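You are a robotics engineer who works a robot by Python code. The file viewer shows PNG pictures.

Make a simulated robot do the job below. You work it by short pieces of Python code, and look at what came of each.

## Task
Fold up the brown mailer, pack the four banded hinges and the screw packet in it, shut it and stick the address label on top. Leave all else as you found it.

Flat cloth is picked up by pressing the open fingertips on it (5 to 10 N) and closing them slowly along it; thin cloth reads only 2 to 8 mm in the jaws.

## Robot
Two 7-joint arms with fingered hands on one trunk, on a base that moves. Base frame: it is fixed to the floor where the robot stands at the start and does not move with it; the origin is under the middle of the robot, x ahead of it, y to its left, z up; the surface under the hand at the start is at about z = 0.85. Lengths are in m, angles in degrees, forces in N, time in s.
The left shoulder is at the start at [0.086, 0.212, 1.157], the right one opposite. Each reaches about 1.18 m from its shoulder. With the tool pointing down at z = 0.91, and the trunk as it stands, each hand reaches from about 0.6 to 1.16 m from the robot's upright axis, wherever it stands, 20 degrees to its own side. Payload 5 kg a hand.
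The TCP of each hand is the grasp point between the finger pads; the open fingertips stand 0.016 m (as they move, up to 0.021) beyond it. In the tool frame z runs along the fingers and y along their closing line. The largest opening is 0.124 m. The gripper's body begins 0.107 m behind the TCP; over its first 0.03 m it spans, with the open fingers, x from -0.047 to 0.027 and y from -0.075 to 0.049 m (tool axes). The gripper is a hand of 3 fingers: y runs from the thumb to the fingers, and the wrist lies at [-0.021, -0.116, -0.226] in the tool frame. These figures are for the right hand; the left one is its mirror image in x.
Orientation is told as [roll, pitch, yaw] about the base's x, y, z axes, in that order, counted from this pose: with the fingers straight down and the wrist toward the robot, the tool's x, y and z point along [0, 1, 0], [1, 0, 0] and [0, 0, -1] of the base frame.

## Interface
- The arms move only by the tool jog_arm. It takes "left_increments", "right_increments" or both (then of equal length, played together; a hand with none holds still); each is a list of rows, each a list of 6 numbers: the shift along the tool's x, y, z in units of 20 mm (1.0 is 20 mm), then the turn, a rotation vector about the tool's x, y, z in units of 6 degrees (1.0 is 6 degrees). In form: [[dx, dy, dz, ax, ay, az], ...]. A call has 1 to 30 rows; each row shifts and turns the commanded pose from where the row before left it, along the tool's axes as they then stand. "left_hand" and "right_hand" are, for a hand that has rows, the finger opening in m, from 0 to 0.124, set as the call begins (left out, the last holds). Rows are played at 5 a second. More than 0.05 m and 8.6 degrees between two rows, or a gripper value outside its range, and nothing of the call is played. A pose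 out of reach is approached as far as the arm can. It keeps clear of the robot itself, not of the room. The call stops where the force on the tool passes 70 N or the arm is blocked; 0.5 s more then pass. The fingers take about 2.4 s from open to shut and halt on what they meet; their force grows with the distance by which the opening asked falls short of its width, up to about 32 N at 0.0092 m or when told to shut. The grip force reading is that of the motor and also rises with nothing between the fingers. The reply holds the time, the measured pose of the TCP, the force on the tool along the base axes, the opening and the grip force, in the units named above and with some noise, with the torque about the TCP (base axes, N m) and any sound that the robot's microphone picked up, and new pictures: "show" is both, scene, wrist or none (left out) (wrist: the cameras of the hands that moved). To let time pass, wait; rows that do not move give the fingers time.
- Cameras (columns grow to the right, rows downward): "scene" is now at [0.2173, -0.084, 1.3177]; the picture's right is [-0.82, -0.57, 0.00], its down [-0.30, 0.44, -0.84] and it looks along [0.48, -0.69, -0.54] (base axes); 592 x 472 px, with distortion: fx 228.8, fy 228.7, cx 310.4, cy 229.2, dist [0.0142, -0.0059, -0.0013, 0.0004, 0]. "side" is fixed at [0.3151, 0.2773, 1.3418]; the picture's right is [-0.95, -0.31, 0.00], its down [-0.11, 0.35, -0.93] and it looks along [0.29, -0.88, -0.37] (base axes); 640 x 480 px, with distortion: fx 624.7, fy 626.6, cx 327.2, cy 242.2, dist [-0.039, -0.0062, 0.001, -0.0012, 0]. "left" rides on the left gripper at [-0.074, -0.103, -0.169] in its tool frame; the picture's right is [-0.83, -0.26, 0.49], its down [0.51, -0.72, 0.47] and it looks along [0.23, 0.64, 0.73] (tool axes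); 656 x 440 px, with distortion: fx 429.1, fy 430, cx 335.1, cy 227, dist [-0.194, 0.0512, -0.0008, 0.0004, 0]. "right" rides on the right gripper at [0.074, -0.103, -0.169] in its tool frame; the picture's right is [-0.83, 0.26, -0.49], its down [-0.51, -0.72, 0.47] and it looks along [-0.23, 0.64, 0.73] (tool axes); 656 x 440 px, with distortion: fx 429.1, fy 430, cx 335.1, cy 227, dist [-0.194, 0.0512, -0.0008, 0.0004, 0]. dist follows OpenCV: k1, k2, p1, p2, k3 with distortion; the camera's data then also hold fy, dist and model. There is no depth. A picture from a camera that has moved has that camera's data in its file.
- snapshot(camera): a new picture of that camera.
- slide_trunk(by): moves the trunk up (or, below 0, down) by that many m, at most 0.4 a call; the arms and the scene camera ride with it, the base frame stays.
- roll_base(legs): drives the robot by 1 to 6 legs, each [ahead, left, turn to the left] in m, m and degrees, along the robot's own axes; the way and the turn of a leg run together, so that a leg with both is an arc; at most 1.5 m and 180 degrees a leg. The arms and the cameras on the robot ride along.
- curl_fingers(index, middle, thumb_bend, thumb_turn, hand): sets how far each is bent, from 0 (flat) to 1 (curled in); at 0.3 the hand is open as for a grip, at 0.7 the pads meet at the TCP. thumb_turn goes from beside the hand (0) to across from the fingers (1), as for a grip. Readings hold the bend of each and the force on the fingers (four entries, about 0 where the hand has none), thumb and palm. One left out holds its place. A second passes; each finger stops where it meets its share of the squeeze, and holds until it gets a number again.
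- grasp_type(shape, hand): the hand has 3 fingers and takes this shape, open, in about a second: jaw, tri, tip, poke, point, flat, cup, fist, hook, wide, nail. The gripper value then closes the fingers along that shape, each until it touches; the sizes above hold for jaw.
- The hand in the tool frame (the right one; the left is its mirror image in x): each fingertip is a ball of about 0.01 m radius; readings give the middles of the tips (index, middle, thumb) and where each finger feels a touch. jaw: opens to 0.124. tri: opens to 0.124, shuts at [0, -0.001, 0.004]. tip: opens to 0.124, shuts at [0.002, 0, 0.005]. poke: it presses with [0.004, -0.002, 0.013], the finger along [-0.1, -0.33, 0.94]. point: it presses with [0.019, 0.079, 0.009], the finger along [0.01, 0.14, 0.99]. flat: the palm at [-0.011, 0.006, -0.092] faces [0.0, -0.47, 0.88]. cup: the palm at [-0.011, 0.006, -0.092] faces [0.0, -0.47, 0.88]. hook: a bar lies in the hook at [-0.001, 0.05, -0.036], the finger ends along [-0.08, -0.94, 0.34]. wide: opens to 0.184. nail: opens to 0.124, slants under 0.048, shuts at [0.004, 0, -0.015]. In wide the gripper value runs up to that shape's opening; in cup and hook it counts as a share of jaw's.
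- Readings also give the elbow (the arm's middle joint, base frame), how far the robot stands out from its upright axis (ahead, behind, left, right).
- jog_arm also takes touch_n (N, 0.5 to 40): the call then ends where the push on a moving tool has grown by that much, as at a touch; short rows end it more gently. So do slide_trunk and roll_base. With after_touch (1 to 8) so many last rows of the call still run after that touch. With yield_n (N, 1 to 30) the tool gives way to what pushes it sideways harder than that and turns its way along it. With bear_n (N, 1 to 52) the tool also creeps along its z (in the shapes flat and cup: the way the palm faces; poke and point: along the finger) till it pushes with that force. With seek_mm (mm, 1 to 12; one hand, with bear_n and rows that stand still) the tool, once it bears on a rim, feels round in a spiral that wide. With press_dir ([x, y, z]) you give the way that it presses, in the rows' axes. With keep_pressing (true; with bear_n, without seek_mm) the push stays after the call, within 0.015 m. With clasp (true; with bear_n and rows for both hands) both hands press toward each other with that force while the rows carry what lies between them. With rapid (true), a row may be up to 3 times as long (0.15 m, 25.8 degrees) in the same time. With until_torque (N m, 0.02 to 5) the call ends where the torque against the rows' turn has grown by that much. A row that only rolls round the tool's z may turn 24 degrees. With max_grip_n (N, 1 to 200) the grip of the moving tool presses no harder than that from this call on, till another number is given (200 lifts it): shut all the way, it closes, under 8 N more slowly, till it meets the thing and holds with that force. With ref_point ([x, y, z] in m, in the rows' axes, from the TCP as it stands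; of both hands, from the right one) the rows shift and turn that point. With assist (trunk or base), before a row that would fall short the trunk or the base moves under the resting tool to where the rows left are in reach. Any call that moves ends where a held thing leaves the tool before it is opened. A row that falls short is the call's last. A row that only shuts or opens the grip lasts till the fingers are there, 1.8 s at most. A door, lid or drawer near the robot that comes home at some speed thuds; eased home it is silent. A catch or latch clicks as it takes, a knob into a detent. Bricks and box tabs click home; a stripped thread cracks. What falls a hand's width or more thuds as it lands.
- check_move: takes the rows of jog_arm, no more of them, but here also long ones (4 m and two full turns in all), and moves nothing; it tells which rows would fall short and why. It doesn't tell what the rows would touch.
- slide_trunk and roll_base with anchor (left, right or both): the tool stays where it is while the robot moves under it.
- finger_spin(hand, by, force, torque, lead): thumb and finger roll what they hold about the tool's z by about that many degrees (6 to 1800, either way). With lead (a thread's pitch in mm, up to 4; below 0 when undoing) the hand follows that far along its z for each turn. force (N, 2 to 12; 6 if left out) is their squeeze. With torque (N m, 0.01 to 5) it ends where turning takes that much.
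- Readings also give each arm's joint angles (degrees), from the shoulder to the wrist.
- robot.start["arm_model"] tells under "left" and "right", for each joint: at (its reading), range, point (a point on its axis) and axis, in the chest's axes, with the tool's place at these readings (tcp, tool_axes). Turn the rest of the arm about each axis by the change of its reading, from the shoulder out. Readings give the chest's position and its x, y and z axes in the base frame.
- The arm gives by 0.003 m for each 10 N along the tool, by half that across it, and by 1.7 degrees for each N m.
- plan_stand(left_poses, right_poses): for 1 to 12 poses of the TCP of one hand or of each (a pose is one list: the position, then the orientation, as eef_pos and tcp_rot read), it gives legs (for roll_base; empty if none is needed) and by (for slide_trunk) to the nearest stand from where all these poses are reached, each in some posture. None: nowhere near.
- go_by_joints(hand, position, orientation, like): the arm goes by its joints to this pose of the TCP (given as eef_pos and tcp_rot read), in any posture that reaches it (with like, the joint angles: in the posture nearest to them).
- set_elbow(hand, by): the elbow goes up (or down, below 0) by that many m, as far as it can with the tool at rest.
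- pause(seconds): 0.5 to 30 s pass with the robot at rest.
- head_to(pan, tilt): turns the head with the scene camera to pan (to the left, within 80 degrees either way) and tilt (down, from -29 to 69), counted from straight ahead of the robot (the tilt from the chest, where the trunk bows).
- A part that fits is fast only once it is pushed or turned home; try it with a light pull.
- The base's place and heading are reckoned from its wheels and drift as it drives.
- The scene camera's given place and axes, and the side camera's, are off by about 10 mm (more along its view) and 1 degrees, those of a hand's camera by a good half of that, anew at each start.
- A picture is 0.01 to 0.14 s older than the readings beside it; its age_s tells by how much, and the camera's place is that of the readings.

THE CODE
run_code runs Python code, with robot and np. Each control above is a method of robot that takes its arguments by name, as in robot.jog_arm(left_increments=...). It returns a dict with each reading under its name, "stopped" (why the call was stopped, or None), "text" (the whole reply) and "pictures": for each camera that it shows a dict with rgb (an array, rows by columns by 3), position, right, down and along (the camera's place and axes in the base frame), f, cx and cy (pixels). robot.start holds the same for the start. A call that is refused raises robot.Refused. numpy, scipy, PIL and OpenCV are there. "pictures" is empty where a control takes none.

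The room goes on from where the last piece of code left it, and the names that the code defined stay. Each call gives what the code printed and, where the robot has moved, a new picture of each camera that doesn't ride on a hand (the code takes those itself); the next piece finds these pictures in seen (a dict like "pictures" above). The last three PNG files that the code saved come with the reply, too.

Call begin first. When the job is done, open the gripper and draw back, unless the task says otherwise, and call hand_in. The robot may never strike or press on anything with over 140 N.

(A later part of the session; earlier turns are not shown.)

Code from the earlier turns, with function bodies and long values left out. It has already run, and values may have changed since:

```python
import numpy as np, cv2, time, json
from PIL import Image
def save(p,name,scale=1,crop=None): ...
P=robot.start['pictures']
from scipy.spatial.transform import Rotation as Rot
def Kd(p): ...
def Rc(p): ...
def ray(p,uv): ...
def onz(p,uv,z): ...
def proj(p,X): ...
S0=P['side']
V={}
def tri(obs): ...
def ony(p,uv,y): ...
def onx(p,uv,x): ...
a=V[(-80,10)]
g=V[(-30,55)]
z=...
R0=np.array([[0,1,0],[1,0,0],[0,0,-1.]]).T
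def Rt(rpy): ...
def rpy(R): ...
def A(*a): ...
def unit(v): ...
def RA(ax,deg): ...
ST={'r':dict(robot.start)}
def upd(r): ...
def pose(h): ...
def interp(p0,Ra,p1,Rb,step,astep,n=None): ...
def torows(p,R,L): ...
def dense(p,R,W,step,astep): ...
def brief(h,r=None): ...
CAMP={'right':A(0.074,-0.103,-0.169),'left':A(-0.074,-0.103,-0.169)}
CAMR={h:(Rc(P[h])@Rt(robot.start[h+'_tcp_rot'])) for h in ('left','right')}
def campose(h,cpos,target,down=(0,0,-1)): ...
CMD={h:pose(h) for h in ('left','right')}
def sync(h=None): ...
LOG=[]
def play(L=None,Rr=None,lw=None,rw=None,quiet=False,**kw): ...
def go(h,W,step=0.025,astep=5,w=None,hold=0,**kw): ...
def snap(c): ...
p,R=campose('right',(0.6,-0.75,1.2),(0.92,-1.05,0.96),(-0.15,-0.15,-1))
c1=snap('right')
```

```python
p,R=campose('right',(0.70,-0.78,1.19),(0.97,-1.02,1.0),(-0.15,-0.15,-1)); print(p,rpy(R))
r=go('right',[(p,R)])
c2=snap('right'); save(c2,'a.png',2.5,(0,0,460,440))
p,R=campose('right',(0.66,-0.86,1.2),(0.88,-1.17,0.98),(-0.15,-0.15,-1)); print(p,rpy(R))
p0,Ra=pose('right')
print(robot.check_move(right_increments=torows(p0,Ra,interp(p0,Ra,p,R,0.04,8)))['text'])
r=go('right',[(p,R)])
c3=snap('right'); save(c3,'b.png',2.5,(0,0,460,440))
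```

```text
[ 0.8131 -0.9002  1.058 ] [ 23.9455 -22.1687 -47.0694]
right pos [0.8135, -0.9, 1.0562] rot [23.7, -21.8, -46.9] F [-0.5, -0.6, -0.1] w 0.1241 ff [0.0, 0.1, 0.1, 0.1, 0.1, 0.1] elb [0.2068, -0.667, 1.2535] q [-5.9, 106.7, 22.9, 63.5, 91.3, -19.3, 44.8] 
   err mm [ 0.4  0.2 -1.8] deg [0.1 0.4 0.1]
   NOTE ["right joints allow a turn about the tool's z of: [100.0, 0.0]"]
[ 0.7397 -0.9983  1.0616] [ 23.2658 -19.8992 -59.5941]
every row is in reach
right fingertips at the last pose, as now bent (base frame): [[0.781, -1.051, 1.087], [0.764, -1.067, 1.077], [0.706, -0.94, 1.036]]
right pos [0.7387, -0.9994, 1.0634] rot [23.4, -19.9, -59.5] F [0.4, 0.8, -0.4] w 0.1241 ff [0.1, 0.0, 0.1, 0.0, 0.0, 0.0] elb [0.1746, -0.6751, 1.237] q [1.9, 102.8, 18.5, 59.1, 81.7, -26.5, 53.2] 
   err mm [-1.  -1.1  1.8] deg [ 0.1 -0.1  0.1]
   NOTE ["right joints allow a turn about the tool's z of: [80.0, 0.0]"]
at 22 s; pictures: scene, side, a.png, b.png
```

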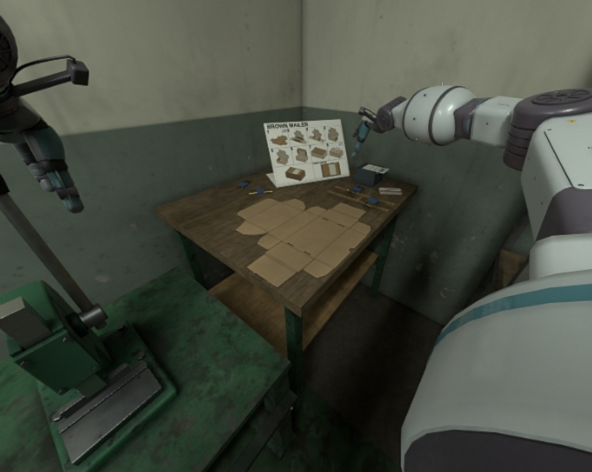

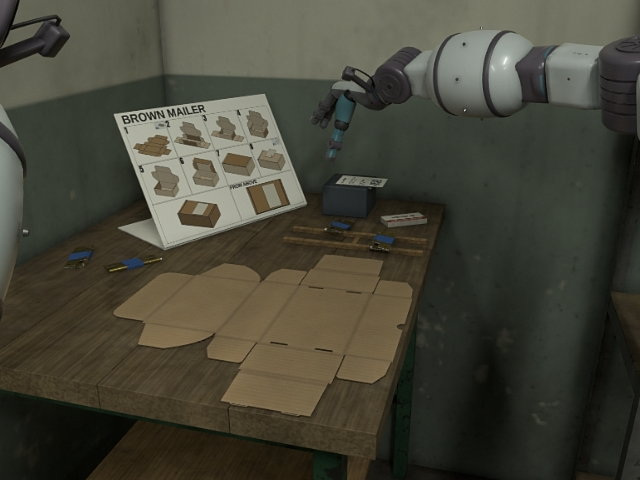

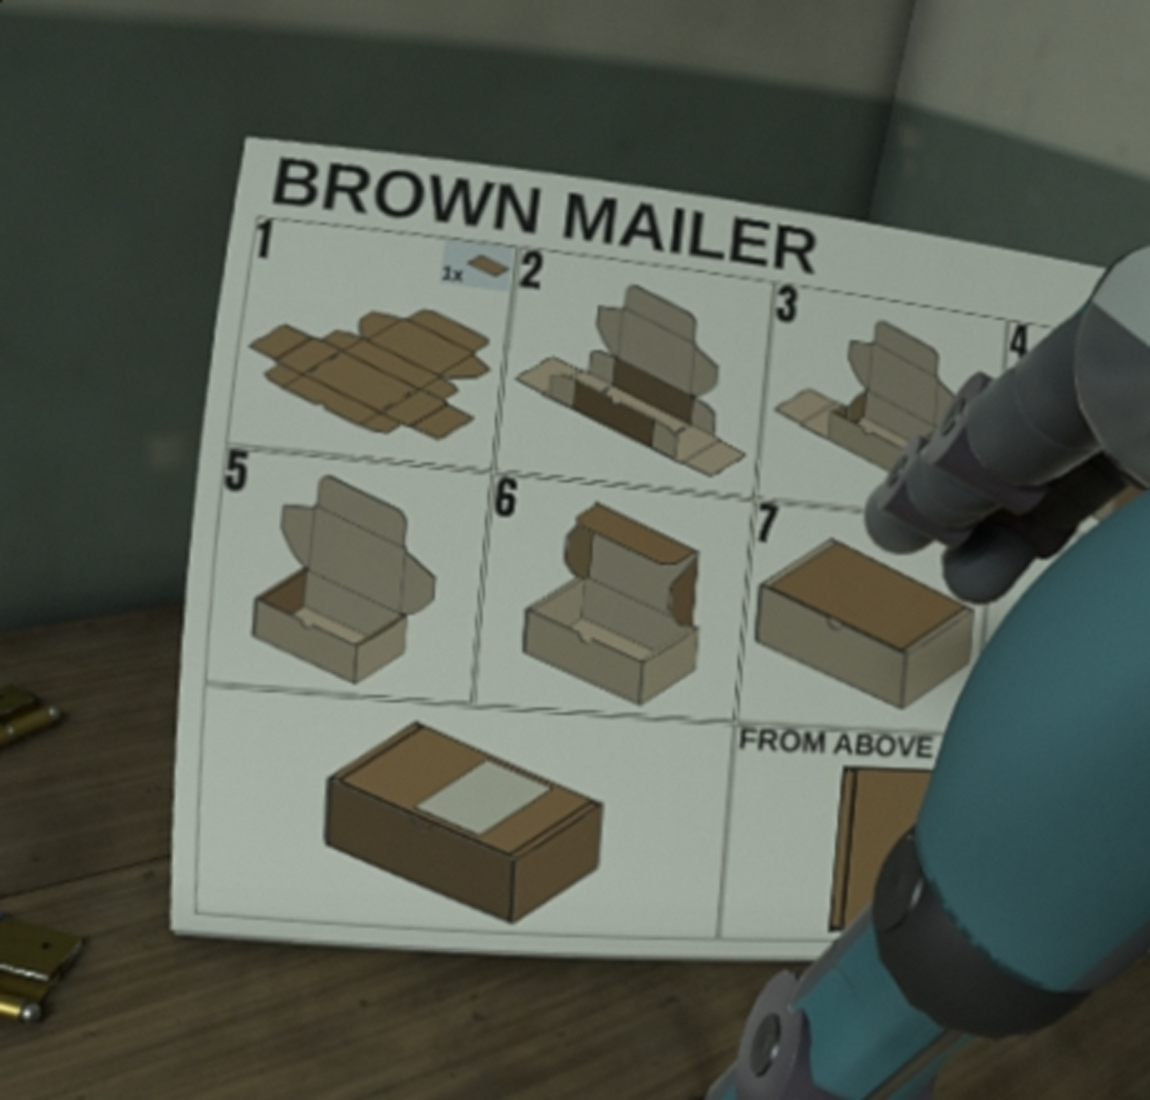

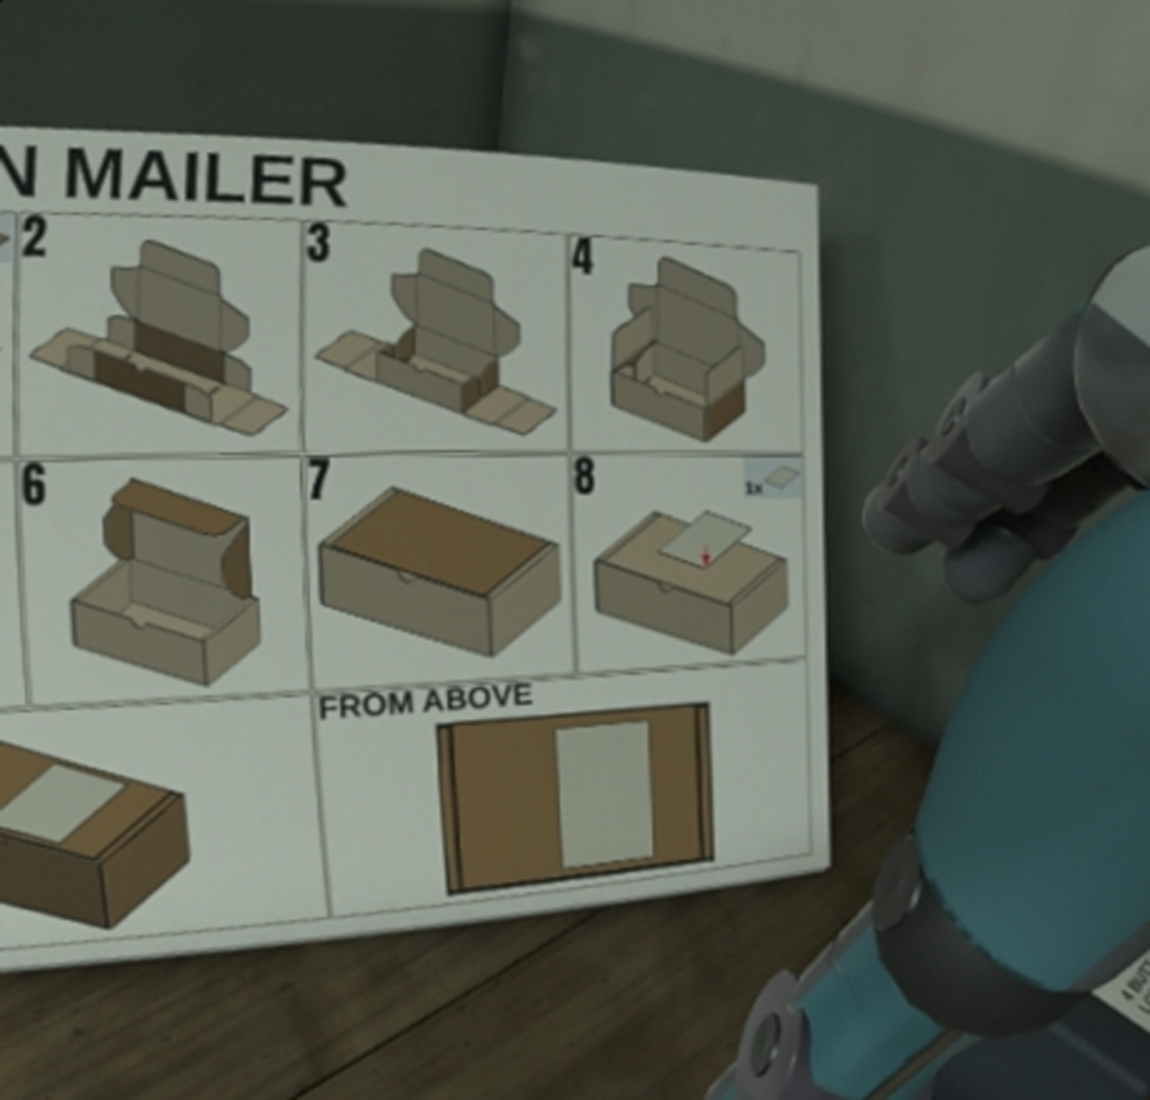

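```python
def look(h,cp,tg,dn,**kw):
    p,R=campose(h,cp,tg,dn)
    t=robot.check_move(**{h+'_increments':torows(*CMD[h],interp(*CMD[h],p,R,0.04,8))})['text']
    print(p,rpy(R),t.split('\n')[0])
    if not t.startswith('every row'): print(t); return None
    go(h,[(p,R)],hold=2,**kw); return snap(h)
c4=look('right',(0.50,-0.90,1.24),(0.62,-1.12,0.85),(-0.5,0.1,-1)); save(c4,'a.png',2)
c5=look('right',(0.48,-0.58,1.27),(0.66,-0.72,0.85),(-1,-0.2,-0.3)); save(c5,'b.png',2)
```

```text
[ 0.5188 -0.9823  1.0463] [ 14.5879   7.2079 -56.995 ] every row is in reach
right pos [0.5189, -0.983, 1.0468] rot [14.8, 6.9, -57.2] F [-0.5, 0.0, 0.3] w 0.1241 ff [0.0, 0.0, 0.1, 0.0, 0.1, 0.0] elb [0.1041, -0.6834, 1.0815] q [27.9, 78.3, 43.0, 65.4, 61.6, -85.0, 26.0] 
   err mm [ 0.1 -0.7  0.5] deg [-0.1 -0.3 -0.2]
   NOTE ["right joints allow a turn about the tool's z of: [90.0, -50.0]"]
[ 0.519  -0.6539  1.0759] [  4.9328  13.6085 -17.07  ] every row is in reach
right pos [0.5188, -0.6531, 1.0746] rot [4.9, 13.6, -17.1] F [-0.3, 0.0, -0.5] w 0.1241 ff [0.1, 0.1, 0.0, 0.0, 0.1, 0.1] elb [0.0989, -0.6794, 1.0474] q [25.0, 74.1, 43.9, 106.3, 76.8, -105.1, 23.1] 
   err mm [-0.2  0.8 -1.3] deg [-0.  0. -0.]
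   NOTE ["right joints allow a turn about the tool's z of: [50.0, -160.0]"]
at 28 s; pictures: scene, side, a.png, b.png
```

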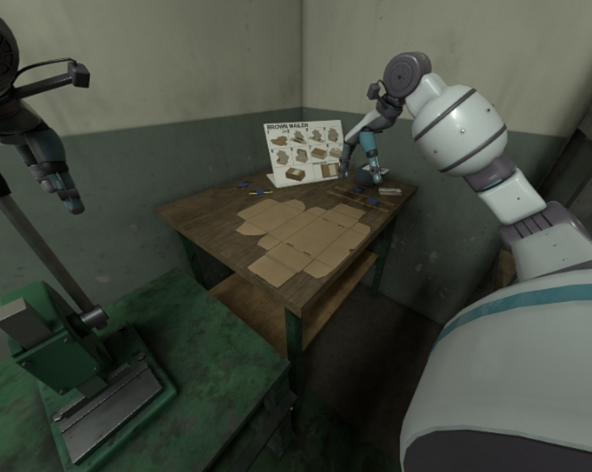

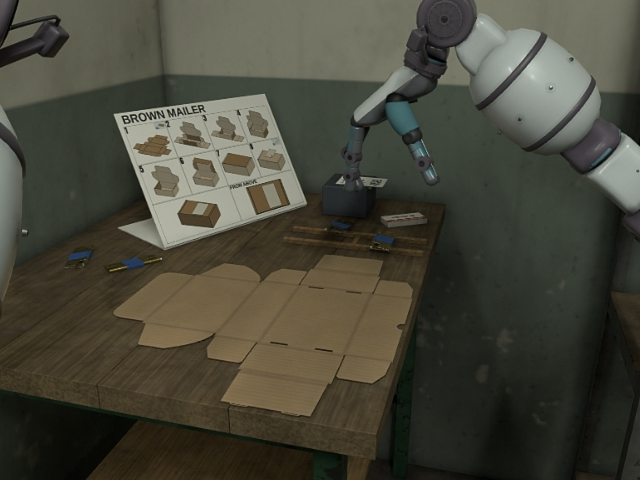

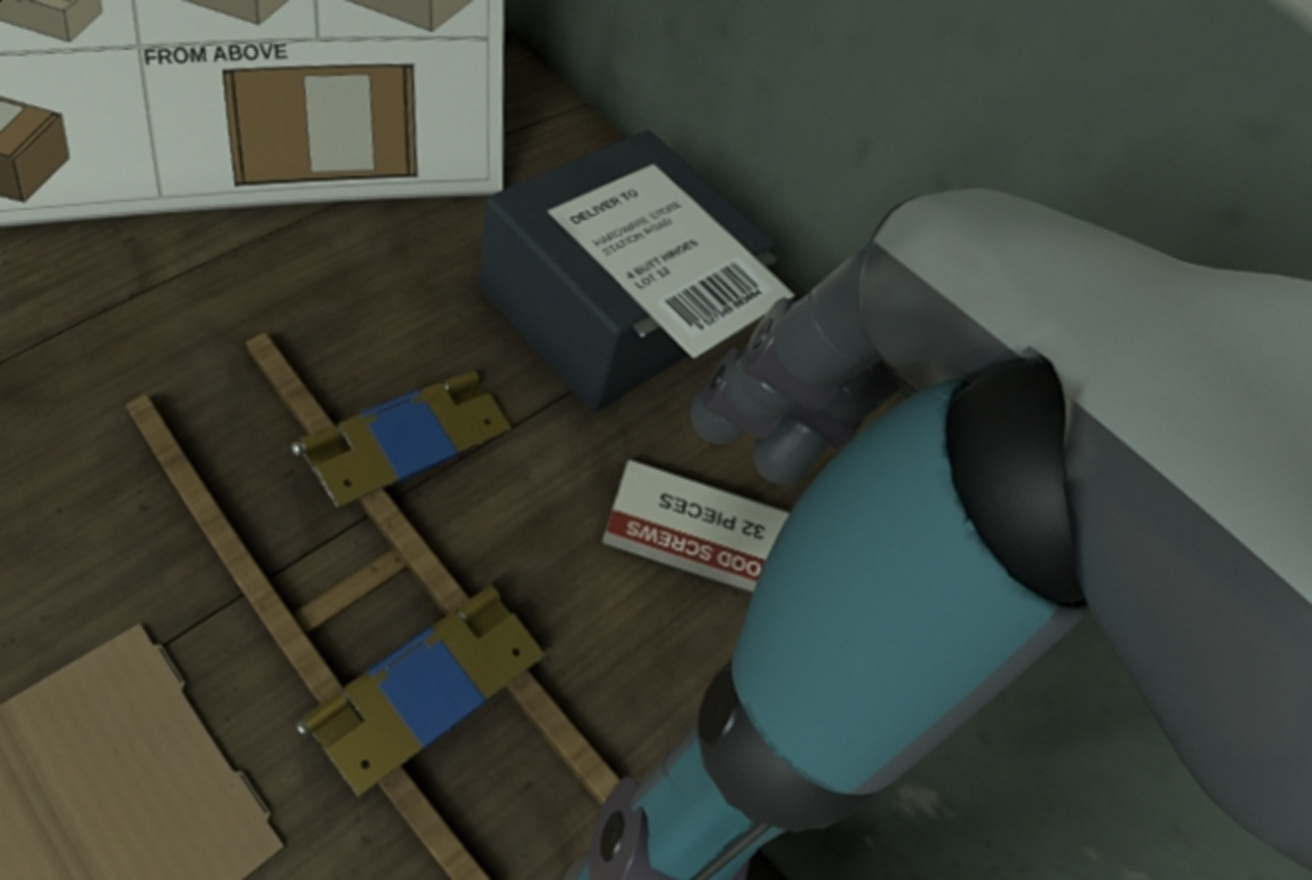

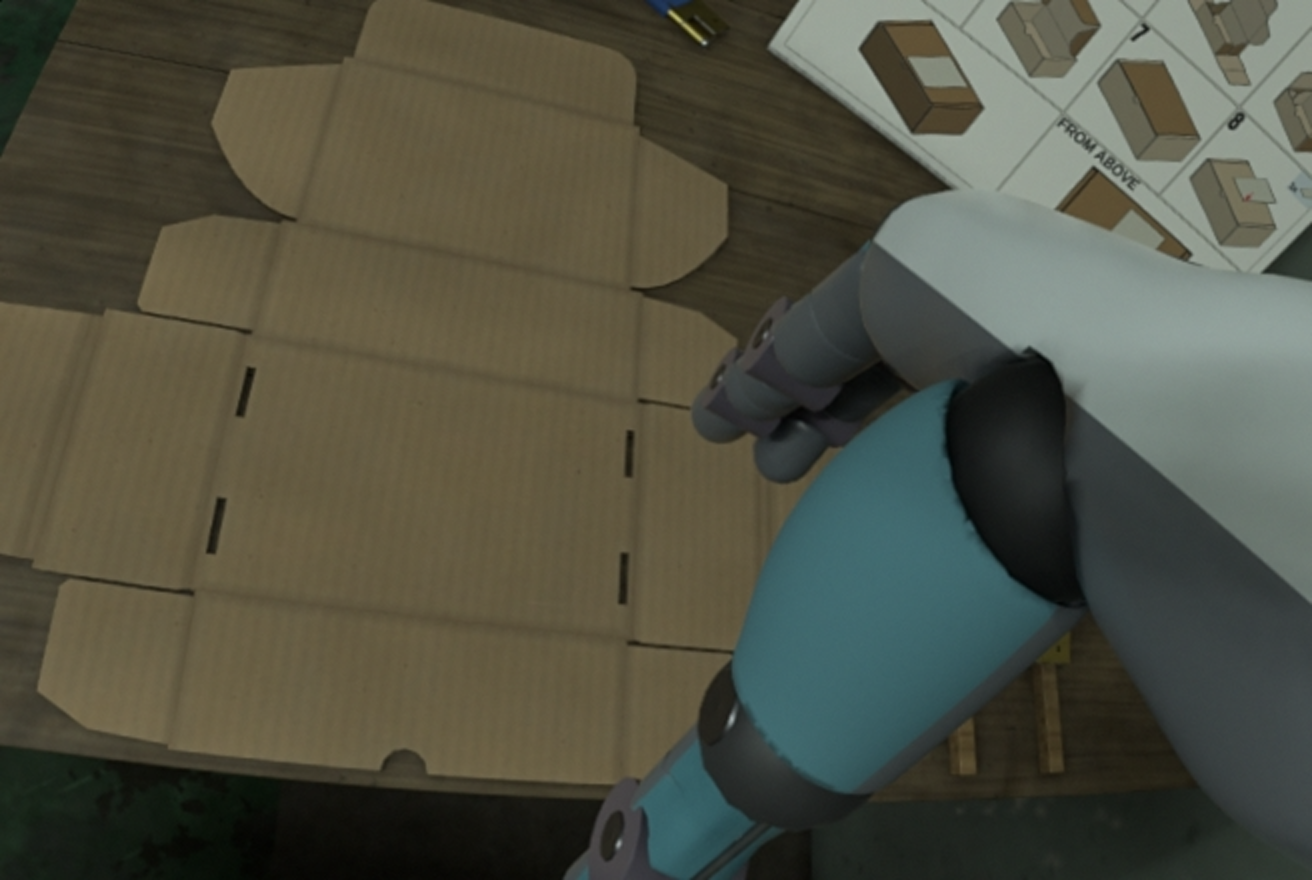

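```python
r=go('right',[((0.56,-0.42,1.02),Rt((0,0,18)))],hold=2)
SH={}
ims=[]
for s in ['jaw','tip','poke','point','flat','hook','fist','nail']:
    r=upd(robot.grasp_type(shape=s,hand='right')); r=upd(robot.pause(seconds=0.6))
    im=snap('side'); SH[s]=(r,im)
    print(s,r['right_bend'],r['right_fingertips'],r['right_grip_width'])
    a=im['rgb'][20:340,160:520].copy(); cv2.putText(a,s,(5,20),0,0.7,(255,255,0),2); ims.append(a)
Image.fromarray(cv2.resize(np.vstack([np.hstack(ims[:4]),np.hstack(ims[4:])]),None,fx=1.3,fy=1.3,interpolation=cv2.INTER_CUBIC)).save('a.png')
```

```text
right pos [0.5573, -0.4203, 1.0218] rot [0.2, 0.0, 17.9] F [-0.4, -0.2, -0.2] w 0.1241 ff [0.0, 0.1, 0.0, 0.0, 0.1, 0.1] elb [0.1142, -0.6784, 1.0542] q [28.3, 76.1, 26.3, 128.9, 82.0, -80.1, 16.3] 
   err mm [-2.7 -0.3  1.8] deg [ 0.2  0.1 -0.1]
   NOTE ["right joints allow a turn about the tool's z of: [160.0, -190.0]"]
jaw [0.3, 0.3, 0.3, 0.97] [[0.009, 0.071, 0.0045], [-0.0159, 0.0717, 0.005], [0.0003, -0.0723, 0.0022]] 0.1241
tip [0.3, 0.93, 0.3, 0.97] [[0.0, 0.0712, 0.0032], [-0.0132, -0.0045, -0.0558], [0.0003, -0.0723, 0.0022]] 0.1239
poke [0.71, 0.93, 1.0, 1.0] [[0.004, 0.001, 0.0044], [-0.0127, -0.0038, -0.0564], [0.0093, -0.0033, -0.0498]] 0.0002
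point [0.29, 1.0, 1.0, 0.87] [[0.0192, 0.0772, 0.0001], [-0.0133, -0.0093, -0.0706], [0.0228, 0.0377, -0.0319]] 0.1188
flat [0.0, 0.0, 0.7, 0.0] [[0.0159, 0.1183, -0.0296], [-0.0147, 0.131, -0.0226], [0.0521, 0.069, -0.0578]] 0.0001
hook [0.59, 0.52, 0.78, 0.13] [[0.0116, 0.0423, -0.0202], [-0.015, 0.0469, -0.0121], [0.0614, 0.0592, -0.0521]] 0.0398
fist [0.99, 1.0, 0.85, 0.83] [[0.0084, -0.006, -0.069], [-0.0142, -0.009, -0.0686], [0.0269, 0.0204, -0.0231]] 0.0
nail [0.3, 0.93, 0.33, 0.97] [[-0.0005, 0.0713, 0.0036], [-0.0133, -0.0041, -0.0568], [-0.0005, -0.0726, 0.0021]] 0.124
at 44 s; pictures: scene, side, a.png
```

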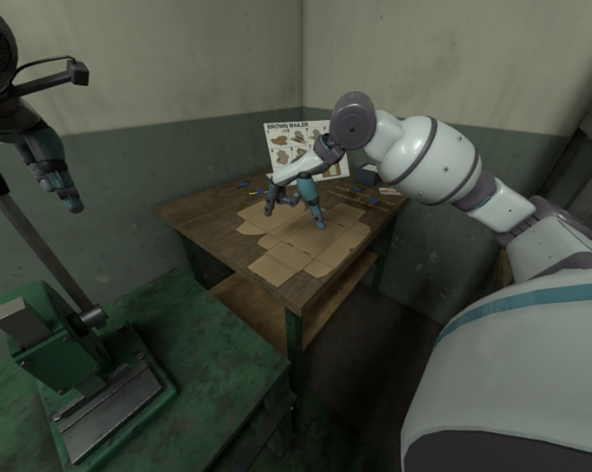

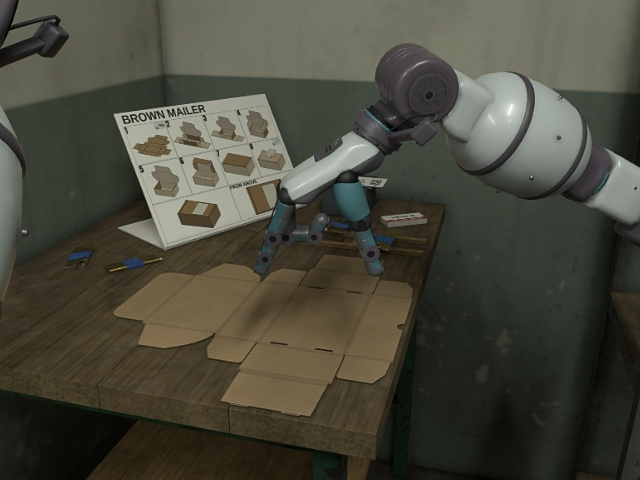

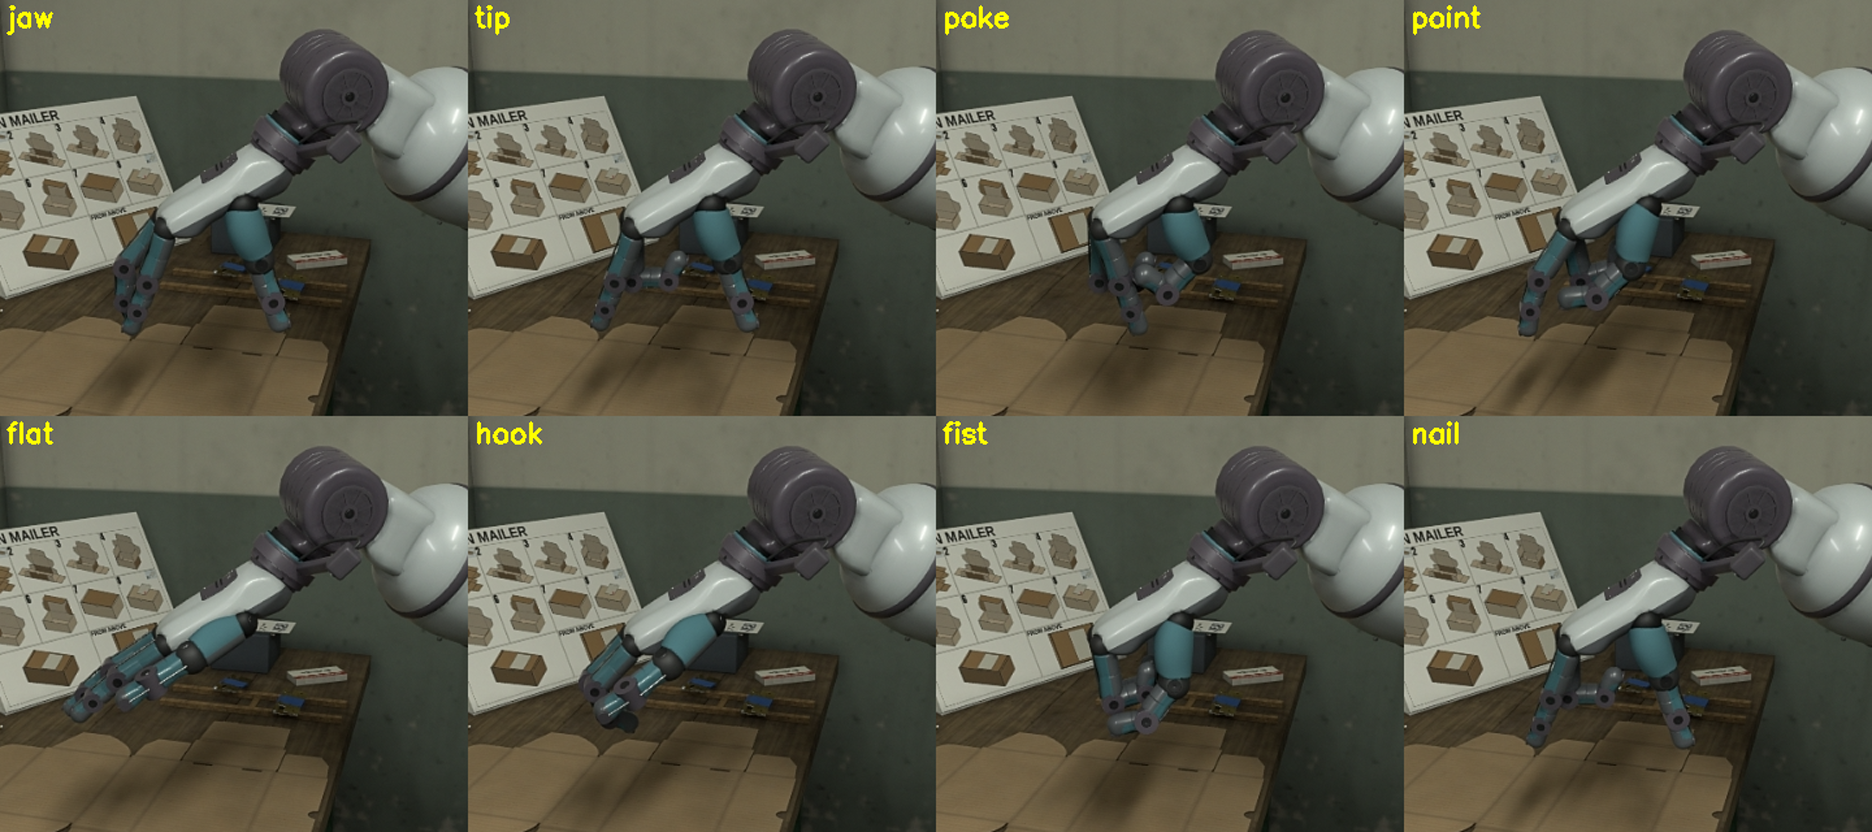

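```python
def intool(im,uv,p,R,x):
    v=ray(im,uv); o=A(im['position']); v=v@R; o=R.T@(o-p)
    return o+v*((x-o[0])/v[:,0])[:,None]
p,R=pose('right')
def px(u,v,i): return ((u/1.3-360*(i%4))+160,(v/1.3-320*(i//4))+20)
im=SH['jaw'][1]
print('tip proj',proj(im,p+(R@A(SH['jaw'][0]['right_fingertips']).T).T), px(133,325,0),px(280,322,0))
print('jaw idx',intool(im,[px(163,229,0),px(147,285,0),px(137,313,0),px(133,325,0)],p,R,0.018))
print('jaw thumb',intool(im,[px(245,203,0),px(260,266,0),px(273,303,0),px(280,322,0)],p,R,0.012))
print('wrist',intool(im,[px(349,97,0)],p,R,0.02), 'back',intool(im,[px(160,212,0),px(200,178,0),px(248,140,0),px(255,122,0)],p,R,0.0))
upd(robot.grasp_type(shape='jaw',hand='right'))
r=upd(robot.head_to(pan=0,tilt=35)); h0=r['pictures']['scene']
r=upd(robot.slide_trunk(by=0.2)); print(r['text']); sync()
h1=snap('scene')
Image.fromarray(cv2.resize(np.hstack([h0['rgb'],h1['rgb']]),None,fx=1.5,fy=1.5,interpolation=cv2.INTER_CUBIC)).save('a.png')
```

```text
tip proj [[259.6564 267.5194]
 [261.0926 260.2093]
 [371.4267 263.2579]] (262.3076923076923, 270.0) (375.38461538461536, 267.6923076923077)
jaw idx [[ 0.018   0.0351 -0.0932]
 [ 0.018   0.0517 -0.0376]
 [ 0.018   0.0623 -0.0087]
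 [ 0.018   0.0667  0.004 ]]
jaw thumb [[ 0.012  -0.0409 -0.1165]
 [ 0.012  -0.056  -0.0548]
 [ 0.012  -0.0693 -0.0168]
 [ 0.012  -0.0767  0.0033]]
wrist [[ 0.02   -0.1306 -0.2145]] back [[ 0.      0.0389 -0.1044]
 [ 0.      0.0008 -0.1371]
 [ 0.     -0.0434 -0.1726]
 [ 0.     -0.0495 -0.189 ]]
t: 49.8
left_eef_pos: [0.8153, -0.0813, 1.3184]
left_tcp_rot: [0.0, 0.1, -0.1]
left_force: [0.2, -0.1, 1.0]
left_wrist_torque: [0.0, 0.07, 0.01]
left_grip_width: 0.1238
left_grip_force: 0.0
left_shape: jaw
left_bend: [0.3, 0.3, 0.3, 0.97]
left_finger forces: [0.0, 0.0, 0.0, 0.1, 0.1, 0.1]
left_fingertips: [[-0.0088, 0.0715, 0.0038], [0.0152, 0.0711, 0.0058], [-0.0003, -0.0722, 0.0015]]
left_joint angles: [81.6, -1.6, -33.4, 79.3, 18.0, -108.7, 35.2]
left_elbow: [0.4791, 0.1795, 1.2418]
right_eef_pos: [0.5623, -0.4205, 1.2194]
right_tcp_rot: [0.3, 0.1, 18.1]
right_force: [0.8, -0.3, 0.6]
right_wrist_torque: [0.03, 0.04, 0.04]
right_grip_width: 0.122
right_grip_force: 0.1
right_shape: jaw
right_bend: [0.31, 0.3, 0.3, 0.97]
right_finger forces: [0.0, 0.0, 0.0, 0.0, 0.0, 0.1]
right_fingertips: [[0.0084, 0.0716, 0.0045], [-0.0154, 0.0722, 0.0039], [0.0001, -0.0718, 0.0021]]
right_joint angles: [35.9, 78.0, -8.2, 120.6, 79.8, -75.1, 15.6]
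right_elbow: [0.0943, -0.6804, 1.2865]
trunk travel left (down, up): [-0.55, 0.013]
robot x, y, heading: [0.0026, -0.0003, -0.0]
stands out: [0.911, 0.26, 0.286, 0.767]
chest position: [-0.0023, 0.0002, 1.3708]
chest axes: [[0.9839, 0.0002, -0.1786], [-0.0002, 1.0, 0.0001], [0.1786, -0.0001, 0.9839]]
head pan, tilt: [0.1, 34.9]
at 50 s; pictures: scene, side, a.png
```

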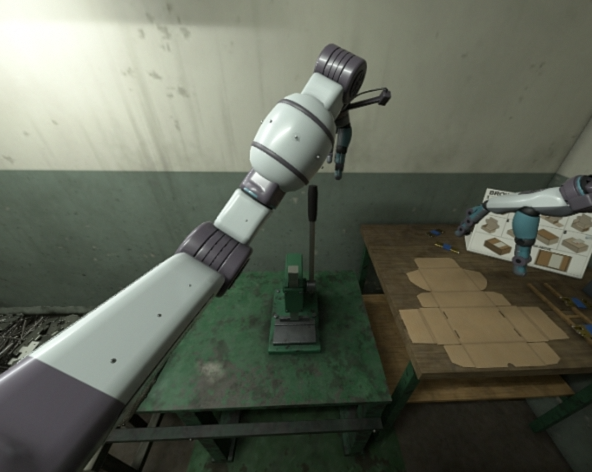

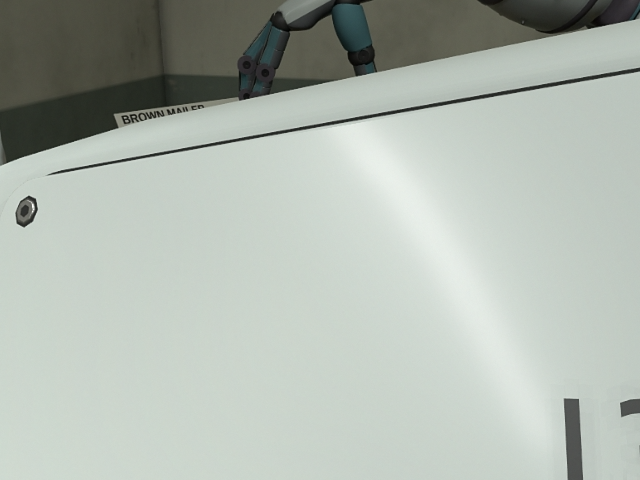

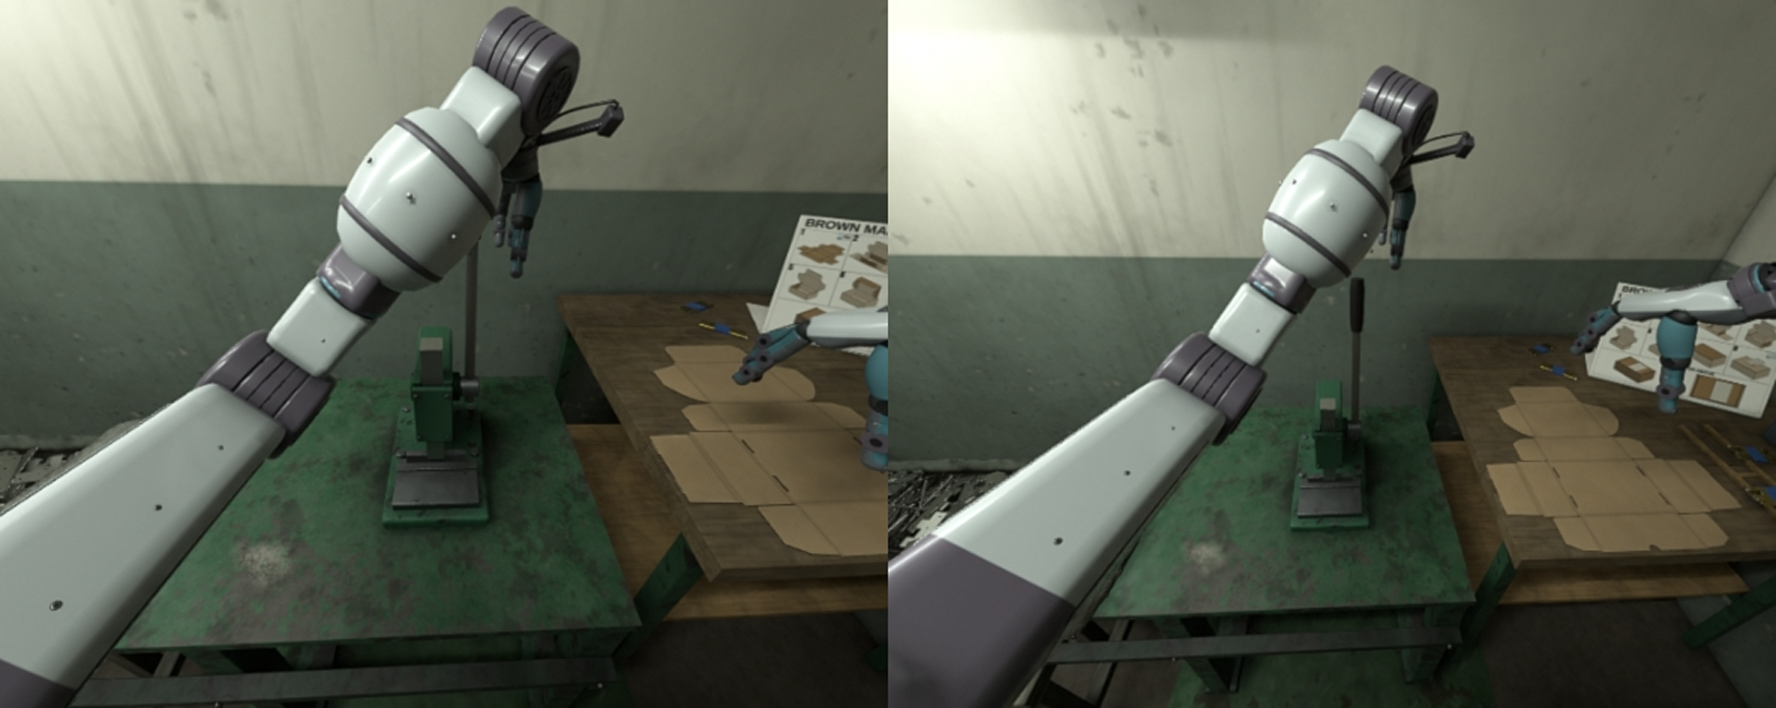

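```python
f=lambda u,v:(u/1.5,v/1.5); f1=lambda u,v:((u-888)/1.5,v/1.5)
print('ram top',tri([(h0,f(431,343)),(h1,f1(1328,404))]))
print('body top back',tri([(h0,f(435,327)),(h1,f1(1329,381))]))
print('hub',tri([(h0,f(470,386)),(h1,f1(1355,428))]))
print('bench corner',tri([(h0,f(639,625)),(h1,f1(1476,601))]))
print('base',tri([(h0,f(383,520)),(h1,f1(1290,525))]))
print('lever top if x=.9,1.0',onx(h1,[f1(1357,279)],0.9),onx(h1,[f1(1357,279)],1.0))
AM=robot.start['arm_model']
def fk(h,q,chest=None):
    m=AM[h]; pts=[A(x) for x in m['point']]+[A(m['tcp'])]; ax=[A(x) for x in m['axis']]; Rr=A(m['tool_axes']).T
    T=np.eye(3); t=np.zeros(3); out=[]; axs=[]
    for i in range(7):
        out.append(T@pts[i]+t); axs.append(T@ax[i])
        Ri=Rot.from_rotvec(unit(ax[i])*np.radians(q[i]-m['at'][i])).as_matrix()
        t=T@(pts[i]-Ri@pts[i])+t; T=T@Ri
    out.append(T@pts[7]+t); Rr=T@Rr
    cp,cR=chest or (A(ST['r']['chest position']),A(ST['r']['chest axes']).T)
    return A(out)@cR.T+cp,cR@Rr,A(axs)@cR.T
for h in ('left','right'):
    o,R,_=fk(h,ST['r'][h+'_joint angles']); print(o,rpy(R),ST['r'][h+'_eef_pos'],ST['r'][h+'_elbow'])
```

```text
ram top (array([0.6597, 0.0519, 1.0342]), [array([-0.9,  0.1]), array([ 0.6, -0.1])])
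body top back (array([0.8049, 0.0608, 0.9698]), [array([-0.9,  0.1]), array([ 0.6, -0.1])])
hub (array([ 0.6886, -0.0044,  0.9274]), [array([-0.9, -0.1]), array([0.6, 0. ])])
bench corner (array([ 0.4493, -0.2699,  0.6412]), [array([-0.1,  0.9]), array([ 0.1, -0.6])])
base (array([0.6425, 0.1766, 0.5867]), [array([-0.2,  0.5]), array([ 0.1, -0.4])])
lever top if x=.9,1.0 [[ 0.9    -0.0066  1.2037]] [[ 1.     -0.0075  1.1585]]
[[ 0.0174  0.1281  1.3672]
 [ 0.0173  0.2119  1.3672]
 [ 0.1532  0.2079  1.3212]
 [ 0.4794  0.1789  1.2426]
 [ 0.5711  0.1045  1.3281]
 [ 0.6986 -0.0595  1.5451]
 [ 0.7317 -0.0596  1.5011]
 [ 0.8143 -0.0812  1.3195]] [-0.0632 -0.0005 -0.0874] [0.8153, -0.0813, 1.3184] [0.4791, 0.1795, 1.2418]
[[ 0.0174 -0.1278  1.3672]
 [ 0.0174 -0.2115  1.3672]
 [ 0.0303 -0.3519  1.3403]
 [ 0.0947 -0.6785  1.2884]
 [ 0.2243 -0.6341  1.3384]
 [ 0.4568 -0.4769  1.4451]
 [ 0.4882 -0.4665  1.4012]
 [ 0.5599 -0.42    1.2196]] [ 0.2239  0.0129 18.0072] [0.5623, -0.4205, 1.2194] [0.0943, -0.6804, 1.2865]
at 50 s; pictures: none, as the robot has not moved
```

```python
r=upd(robot.head_to(pan=-80,tilt=15)); h2=r['pictures']['scene']; save(h2,'a.png',2)
def ortho(p,z,xr,yr,res=0.0005,grid=0.05):
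    xs=np.arange(xr[1],xr[0],-res); ys=np.arange(yr[1],yr[0],-res)
    Y,X=np.meshgrid(ys,xs); Pn=np.c_[X.ravel(),Y.ravel(),np.full(X.size,z)]
    Xc=(Pn-A(p['position']))@Rc(p).T; x=Xc[:,0]/Xc[:,2]; y=Xc[:,1]/Xc[:,2]; K,d=Kd(p); r2=x*x+y*y
    k=1+d[0]*r2+d[1]*r2*r2; u=K[0,0]*(x*k+2*d[2]*x*y+d[3]*(r2+2*x*x))+K[0,2]; v=K[1,1]*(y*k+d[2]*(r2+2*y*y)+2*d[3]*x*y)+K[1,2]
    u[Xc[:,2]<0.01]=-1
    im=cv2.remap(p['rgb'],u.reshape(X.shape).astype('f4'),v.reshape(X.shape).astype('f4'),cv2.INTER_CUBIC)
    im=np.clip(im*1.4,0,255).astype('u1')
    if grid:
        for gx in np.arange(np.ceil(xr[0]/grid),xr[1]/grid)*grid:
            i=int(round((xr[1]-gx)/res)); cv2.putText(im,'%.2f'%gx,(0,i),0,0.45,(255,255,0),1)
            for gy in np.arange(np.ceil(yr[0]/grid),yr[1]/grid)*grid:
                j=int(round((yr[1]-gy)/res)); cv2.drawMarker(im,(j,i),(0,255,255),0,5,1)
        for gy in np.arange(np.ceil(yr[0]/grid),yr[1]/grid)*grid:
            j=int(round((yr[1]-gy)/res)); cv2.putText(im,'%.2f'%gy,(j-20,12),0,0.45,(255,255,0),1)
    return im
Image.fromarray(ortho(c5,0.85,(0.4,1.0),(-0.9,-0.3))).save('b.png')
```

```text
at 52 s; pictures: scene, side, a.png, b.png
```

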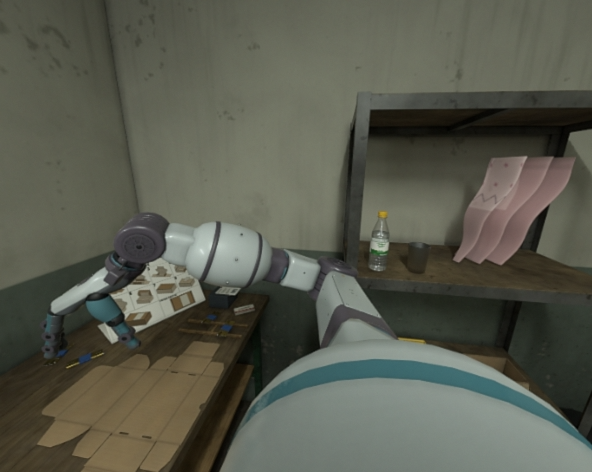

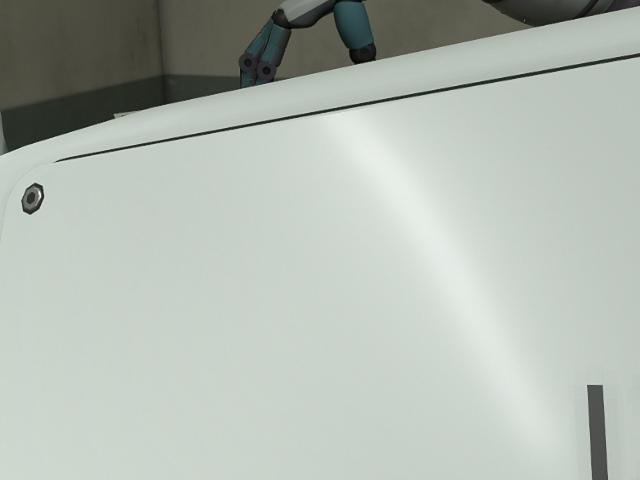

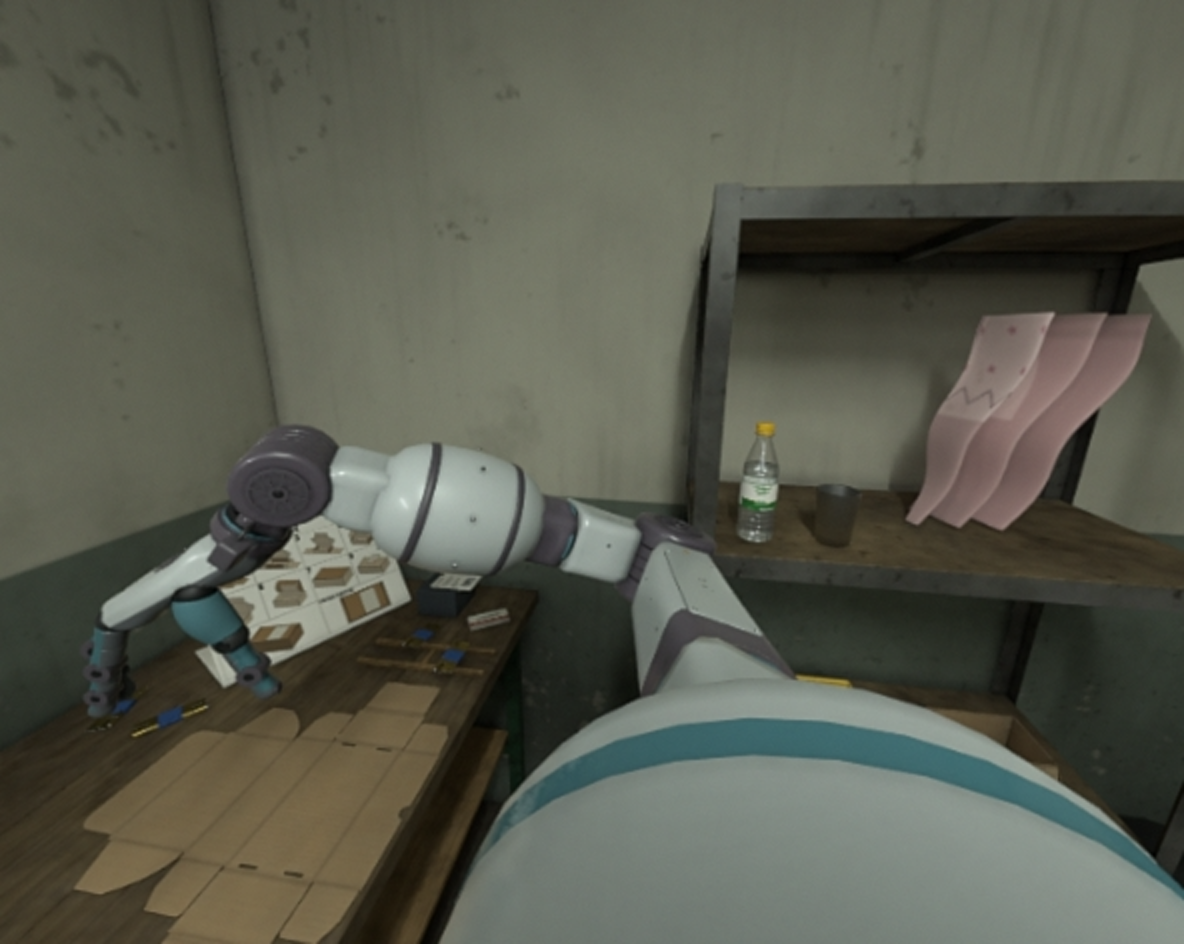

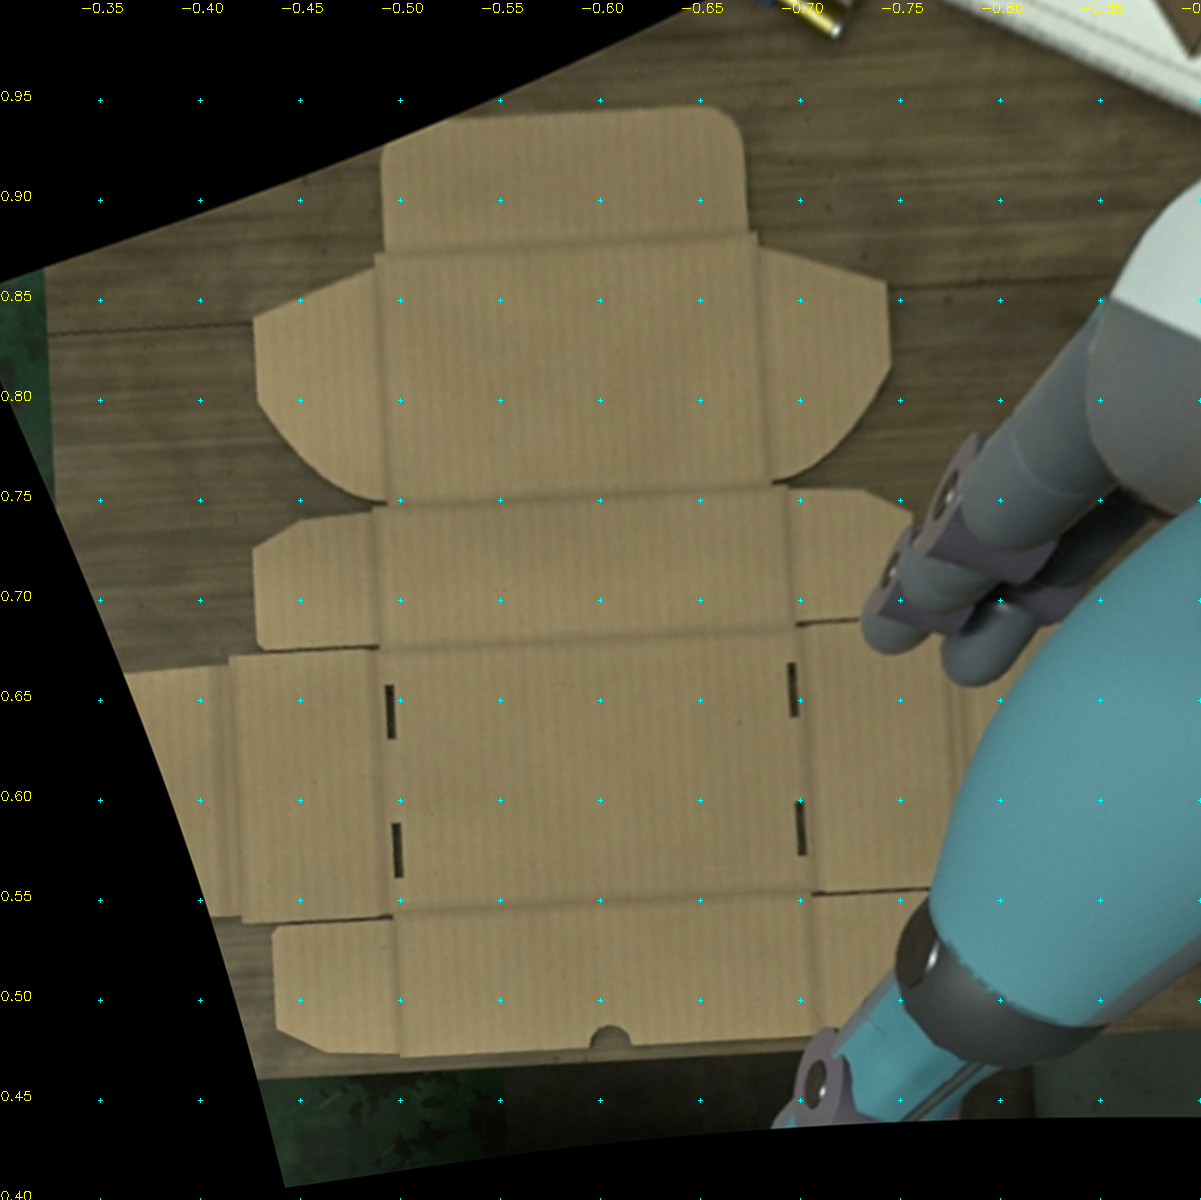

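```python
a=V[(-80,10)]
print('post top',tri([(a,(805/2,61/2)),(h2,(715/2,185/2))]))
print('post top r',tri([(a,(832/2,63/2)),(h2,(742/2,187/2))]))
print('cap',tri([(a,(847/2,338/2)),(h2,(765/2,428/2))]))
upd(robot.head_to(pan=-45,tilt=35))
r=go('right',[((0.56,-0.6,1.1),Rt((0,0,0))),((0.56,-0.6,0.96),Rt((0,0,0)))],hold=2)
r=upd(robot.set_elbow(hand='right',by=0.2)); brief('right'); print(r['text'].split('\n')[-1])
r=go('right',[((0.6,-0.5,0.98),Rt((0,0,0)))],hold=2)
r=go('right',[((0.56,-0.6,0.96),Rt((0,0,0)))],hold=10)
```

```text
post top (array([ 0.0584, -0.8575,  1.7847]), [array([-0.9, -0.5]), array([0.8, 0.5])])
post top r (array([ 0.0207, -0.8666,  1.7831]), [array([-0.6, -0.3]), array([0.6, 0.3])])
cap (array([-0.0478, -0.9292,  1.4211]), [array([-0.3, -0.1]), array([0.3, 0.2])])
right pos [0.5565, -0.5995, 0.9617] rot [0.1, -0.3, 0.0] F [-0.4, 0.6, -0.5] w 0.122 ff [0.0, 0.0, 0.0, 0.1, 0.1, 0.0] elb [0.0008, -0.6388, 1.1441] q [-3.2, 61.4, 15.9, 105.2, 59.2, -60.5, 6.8] 
   err mm [-3.5  0.5  1.7] deg [ 0.1 -0.3  0. ]
   NOTE ["right joints allow a turn about the tool's z of: [90.0, -180.0]"]
right pos [0.5575, -0.6018, 0.9624] rot [-0.1, -0.3, 0.2] F [0.2, 0.2, -0.4] w 0.122 ff [0.0, 0.0, 0.0, 0.0, 0.1, 0.1] elb [0.0268, -0.6901, 1.3405] q [-35.1, 87.0, 23.8, 104.8, 67.1, -35.1, 24.0] 
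head pan, tilt: [-45.0, 35.0]
right pos [0.5961, -0.4981, 0.9804] rot [-0.1, -0.2, 0.1] F [-0.3, -0.2, -0.1] w 0.122 ff [0.1, 0.0, 0.0, 0.0, 0.1, 0.0] elb [0.1235, -0.6766, 1.4189] q [-41.3, 102.6, 23.4, 110.7, 54.3, -32.2, 53.1] 
   err mm [-3.9  1.9  0.4] deg [-0.1 -0.2  0.1]
   NOTE ["right joints allow a turn about the tool's z of: [140.0, -10.0]"]
right pos [0.5579, -0.6006, 0.9599] rot [-0.1, -0.2, 0.1] F [-0.1, 0.5, 0.5] w 0.122 ff [0.1, 0.0, 0.0, 0.0, 0.0, 0.0] elb [0.0309, -0.6883, 1.3395] q [-30.8, 87.1, 19.2, 104.6, 67.0, -35.1, 24.1] 
   err mm [-2.1 -0.6 -0.1] deg [-0.1 -0.2  0.1]
   NOTE ["right joints allow a turn about the tool's z of: [150.0, -180.0]"]
at 64 s; pictures: scene, side
```

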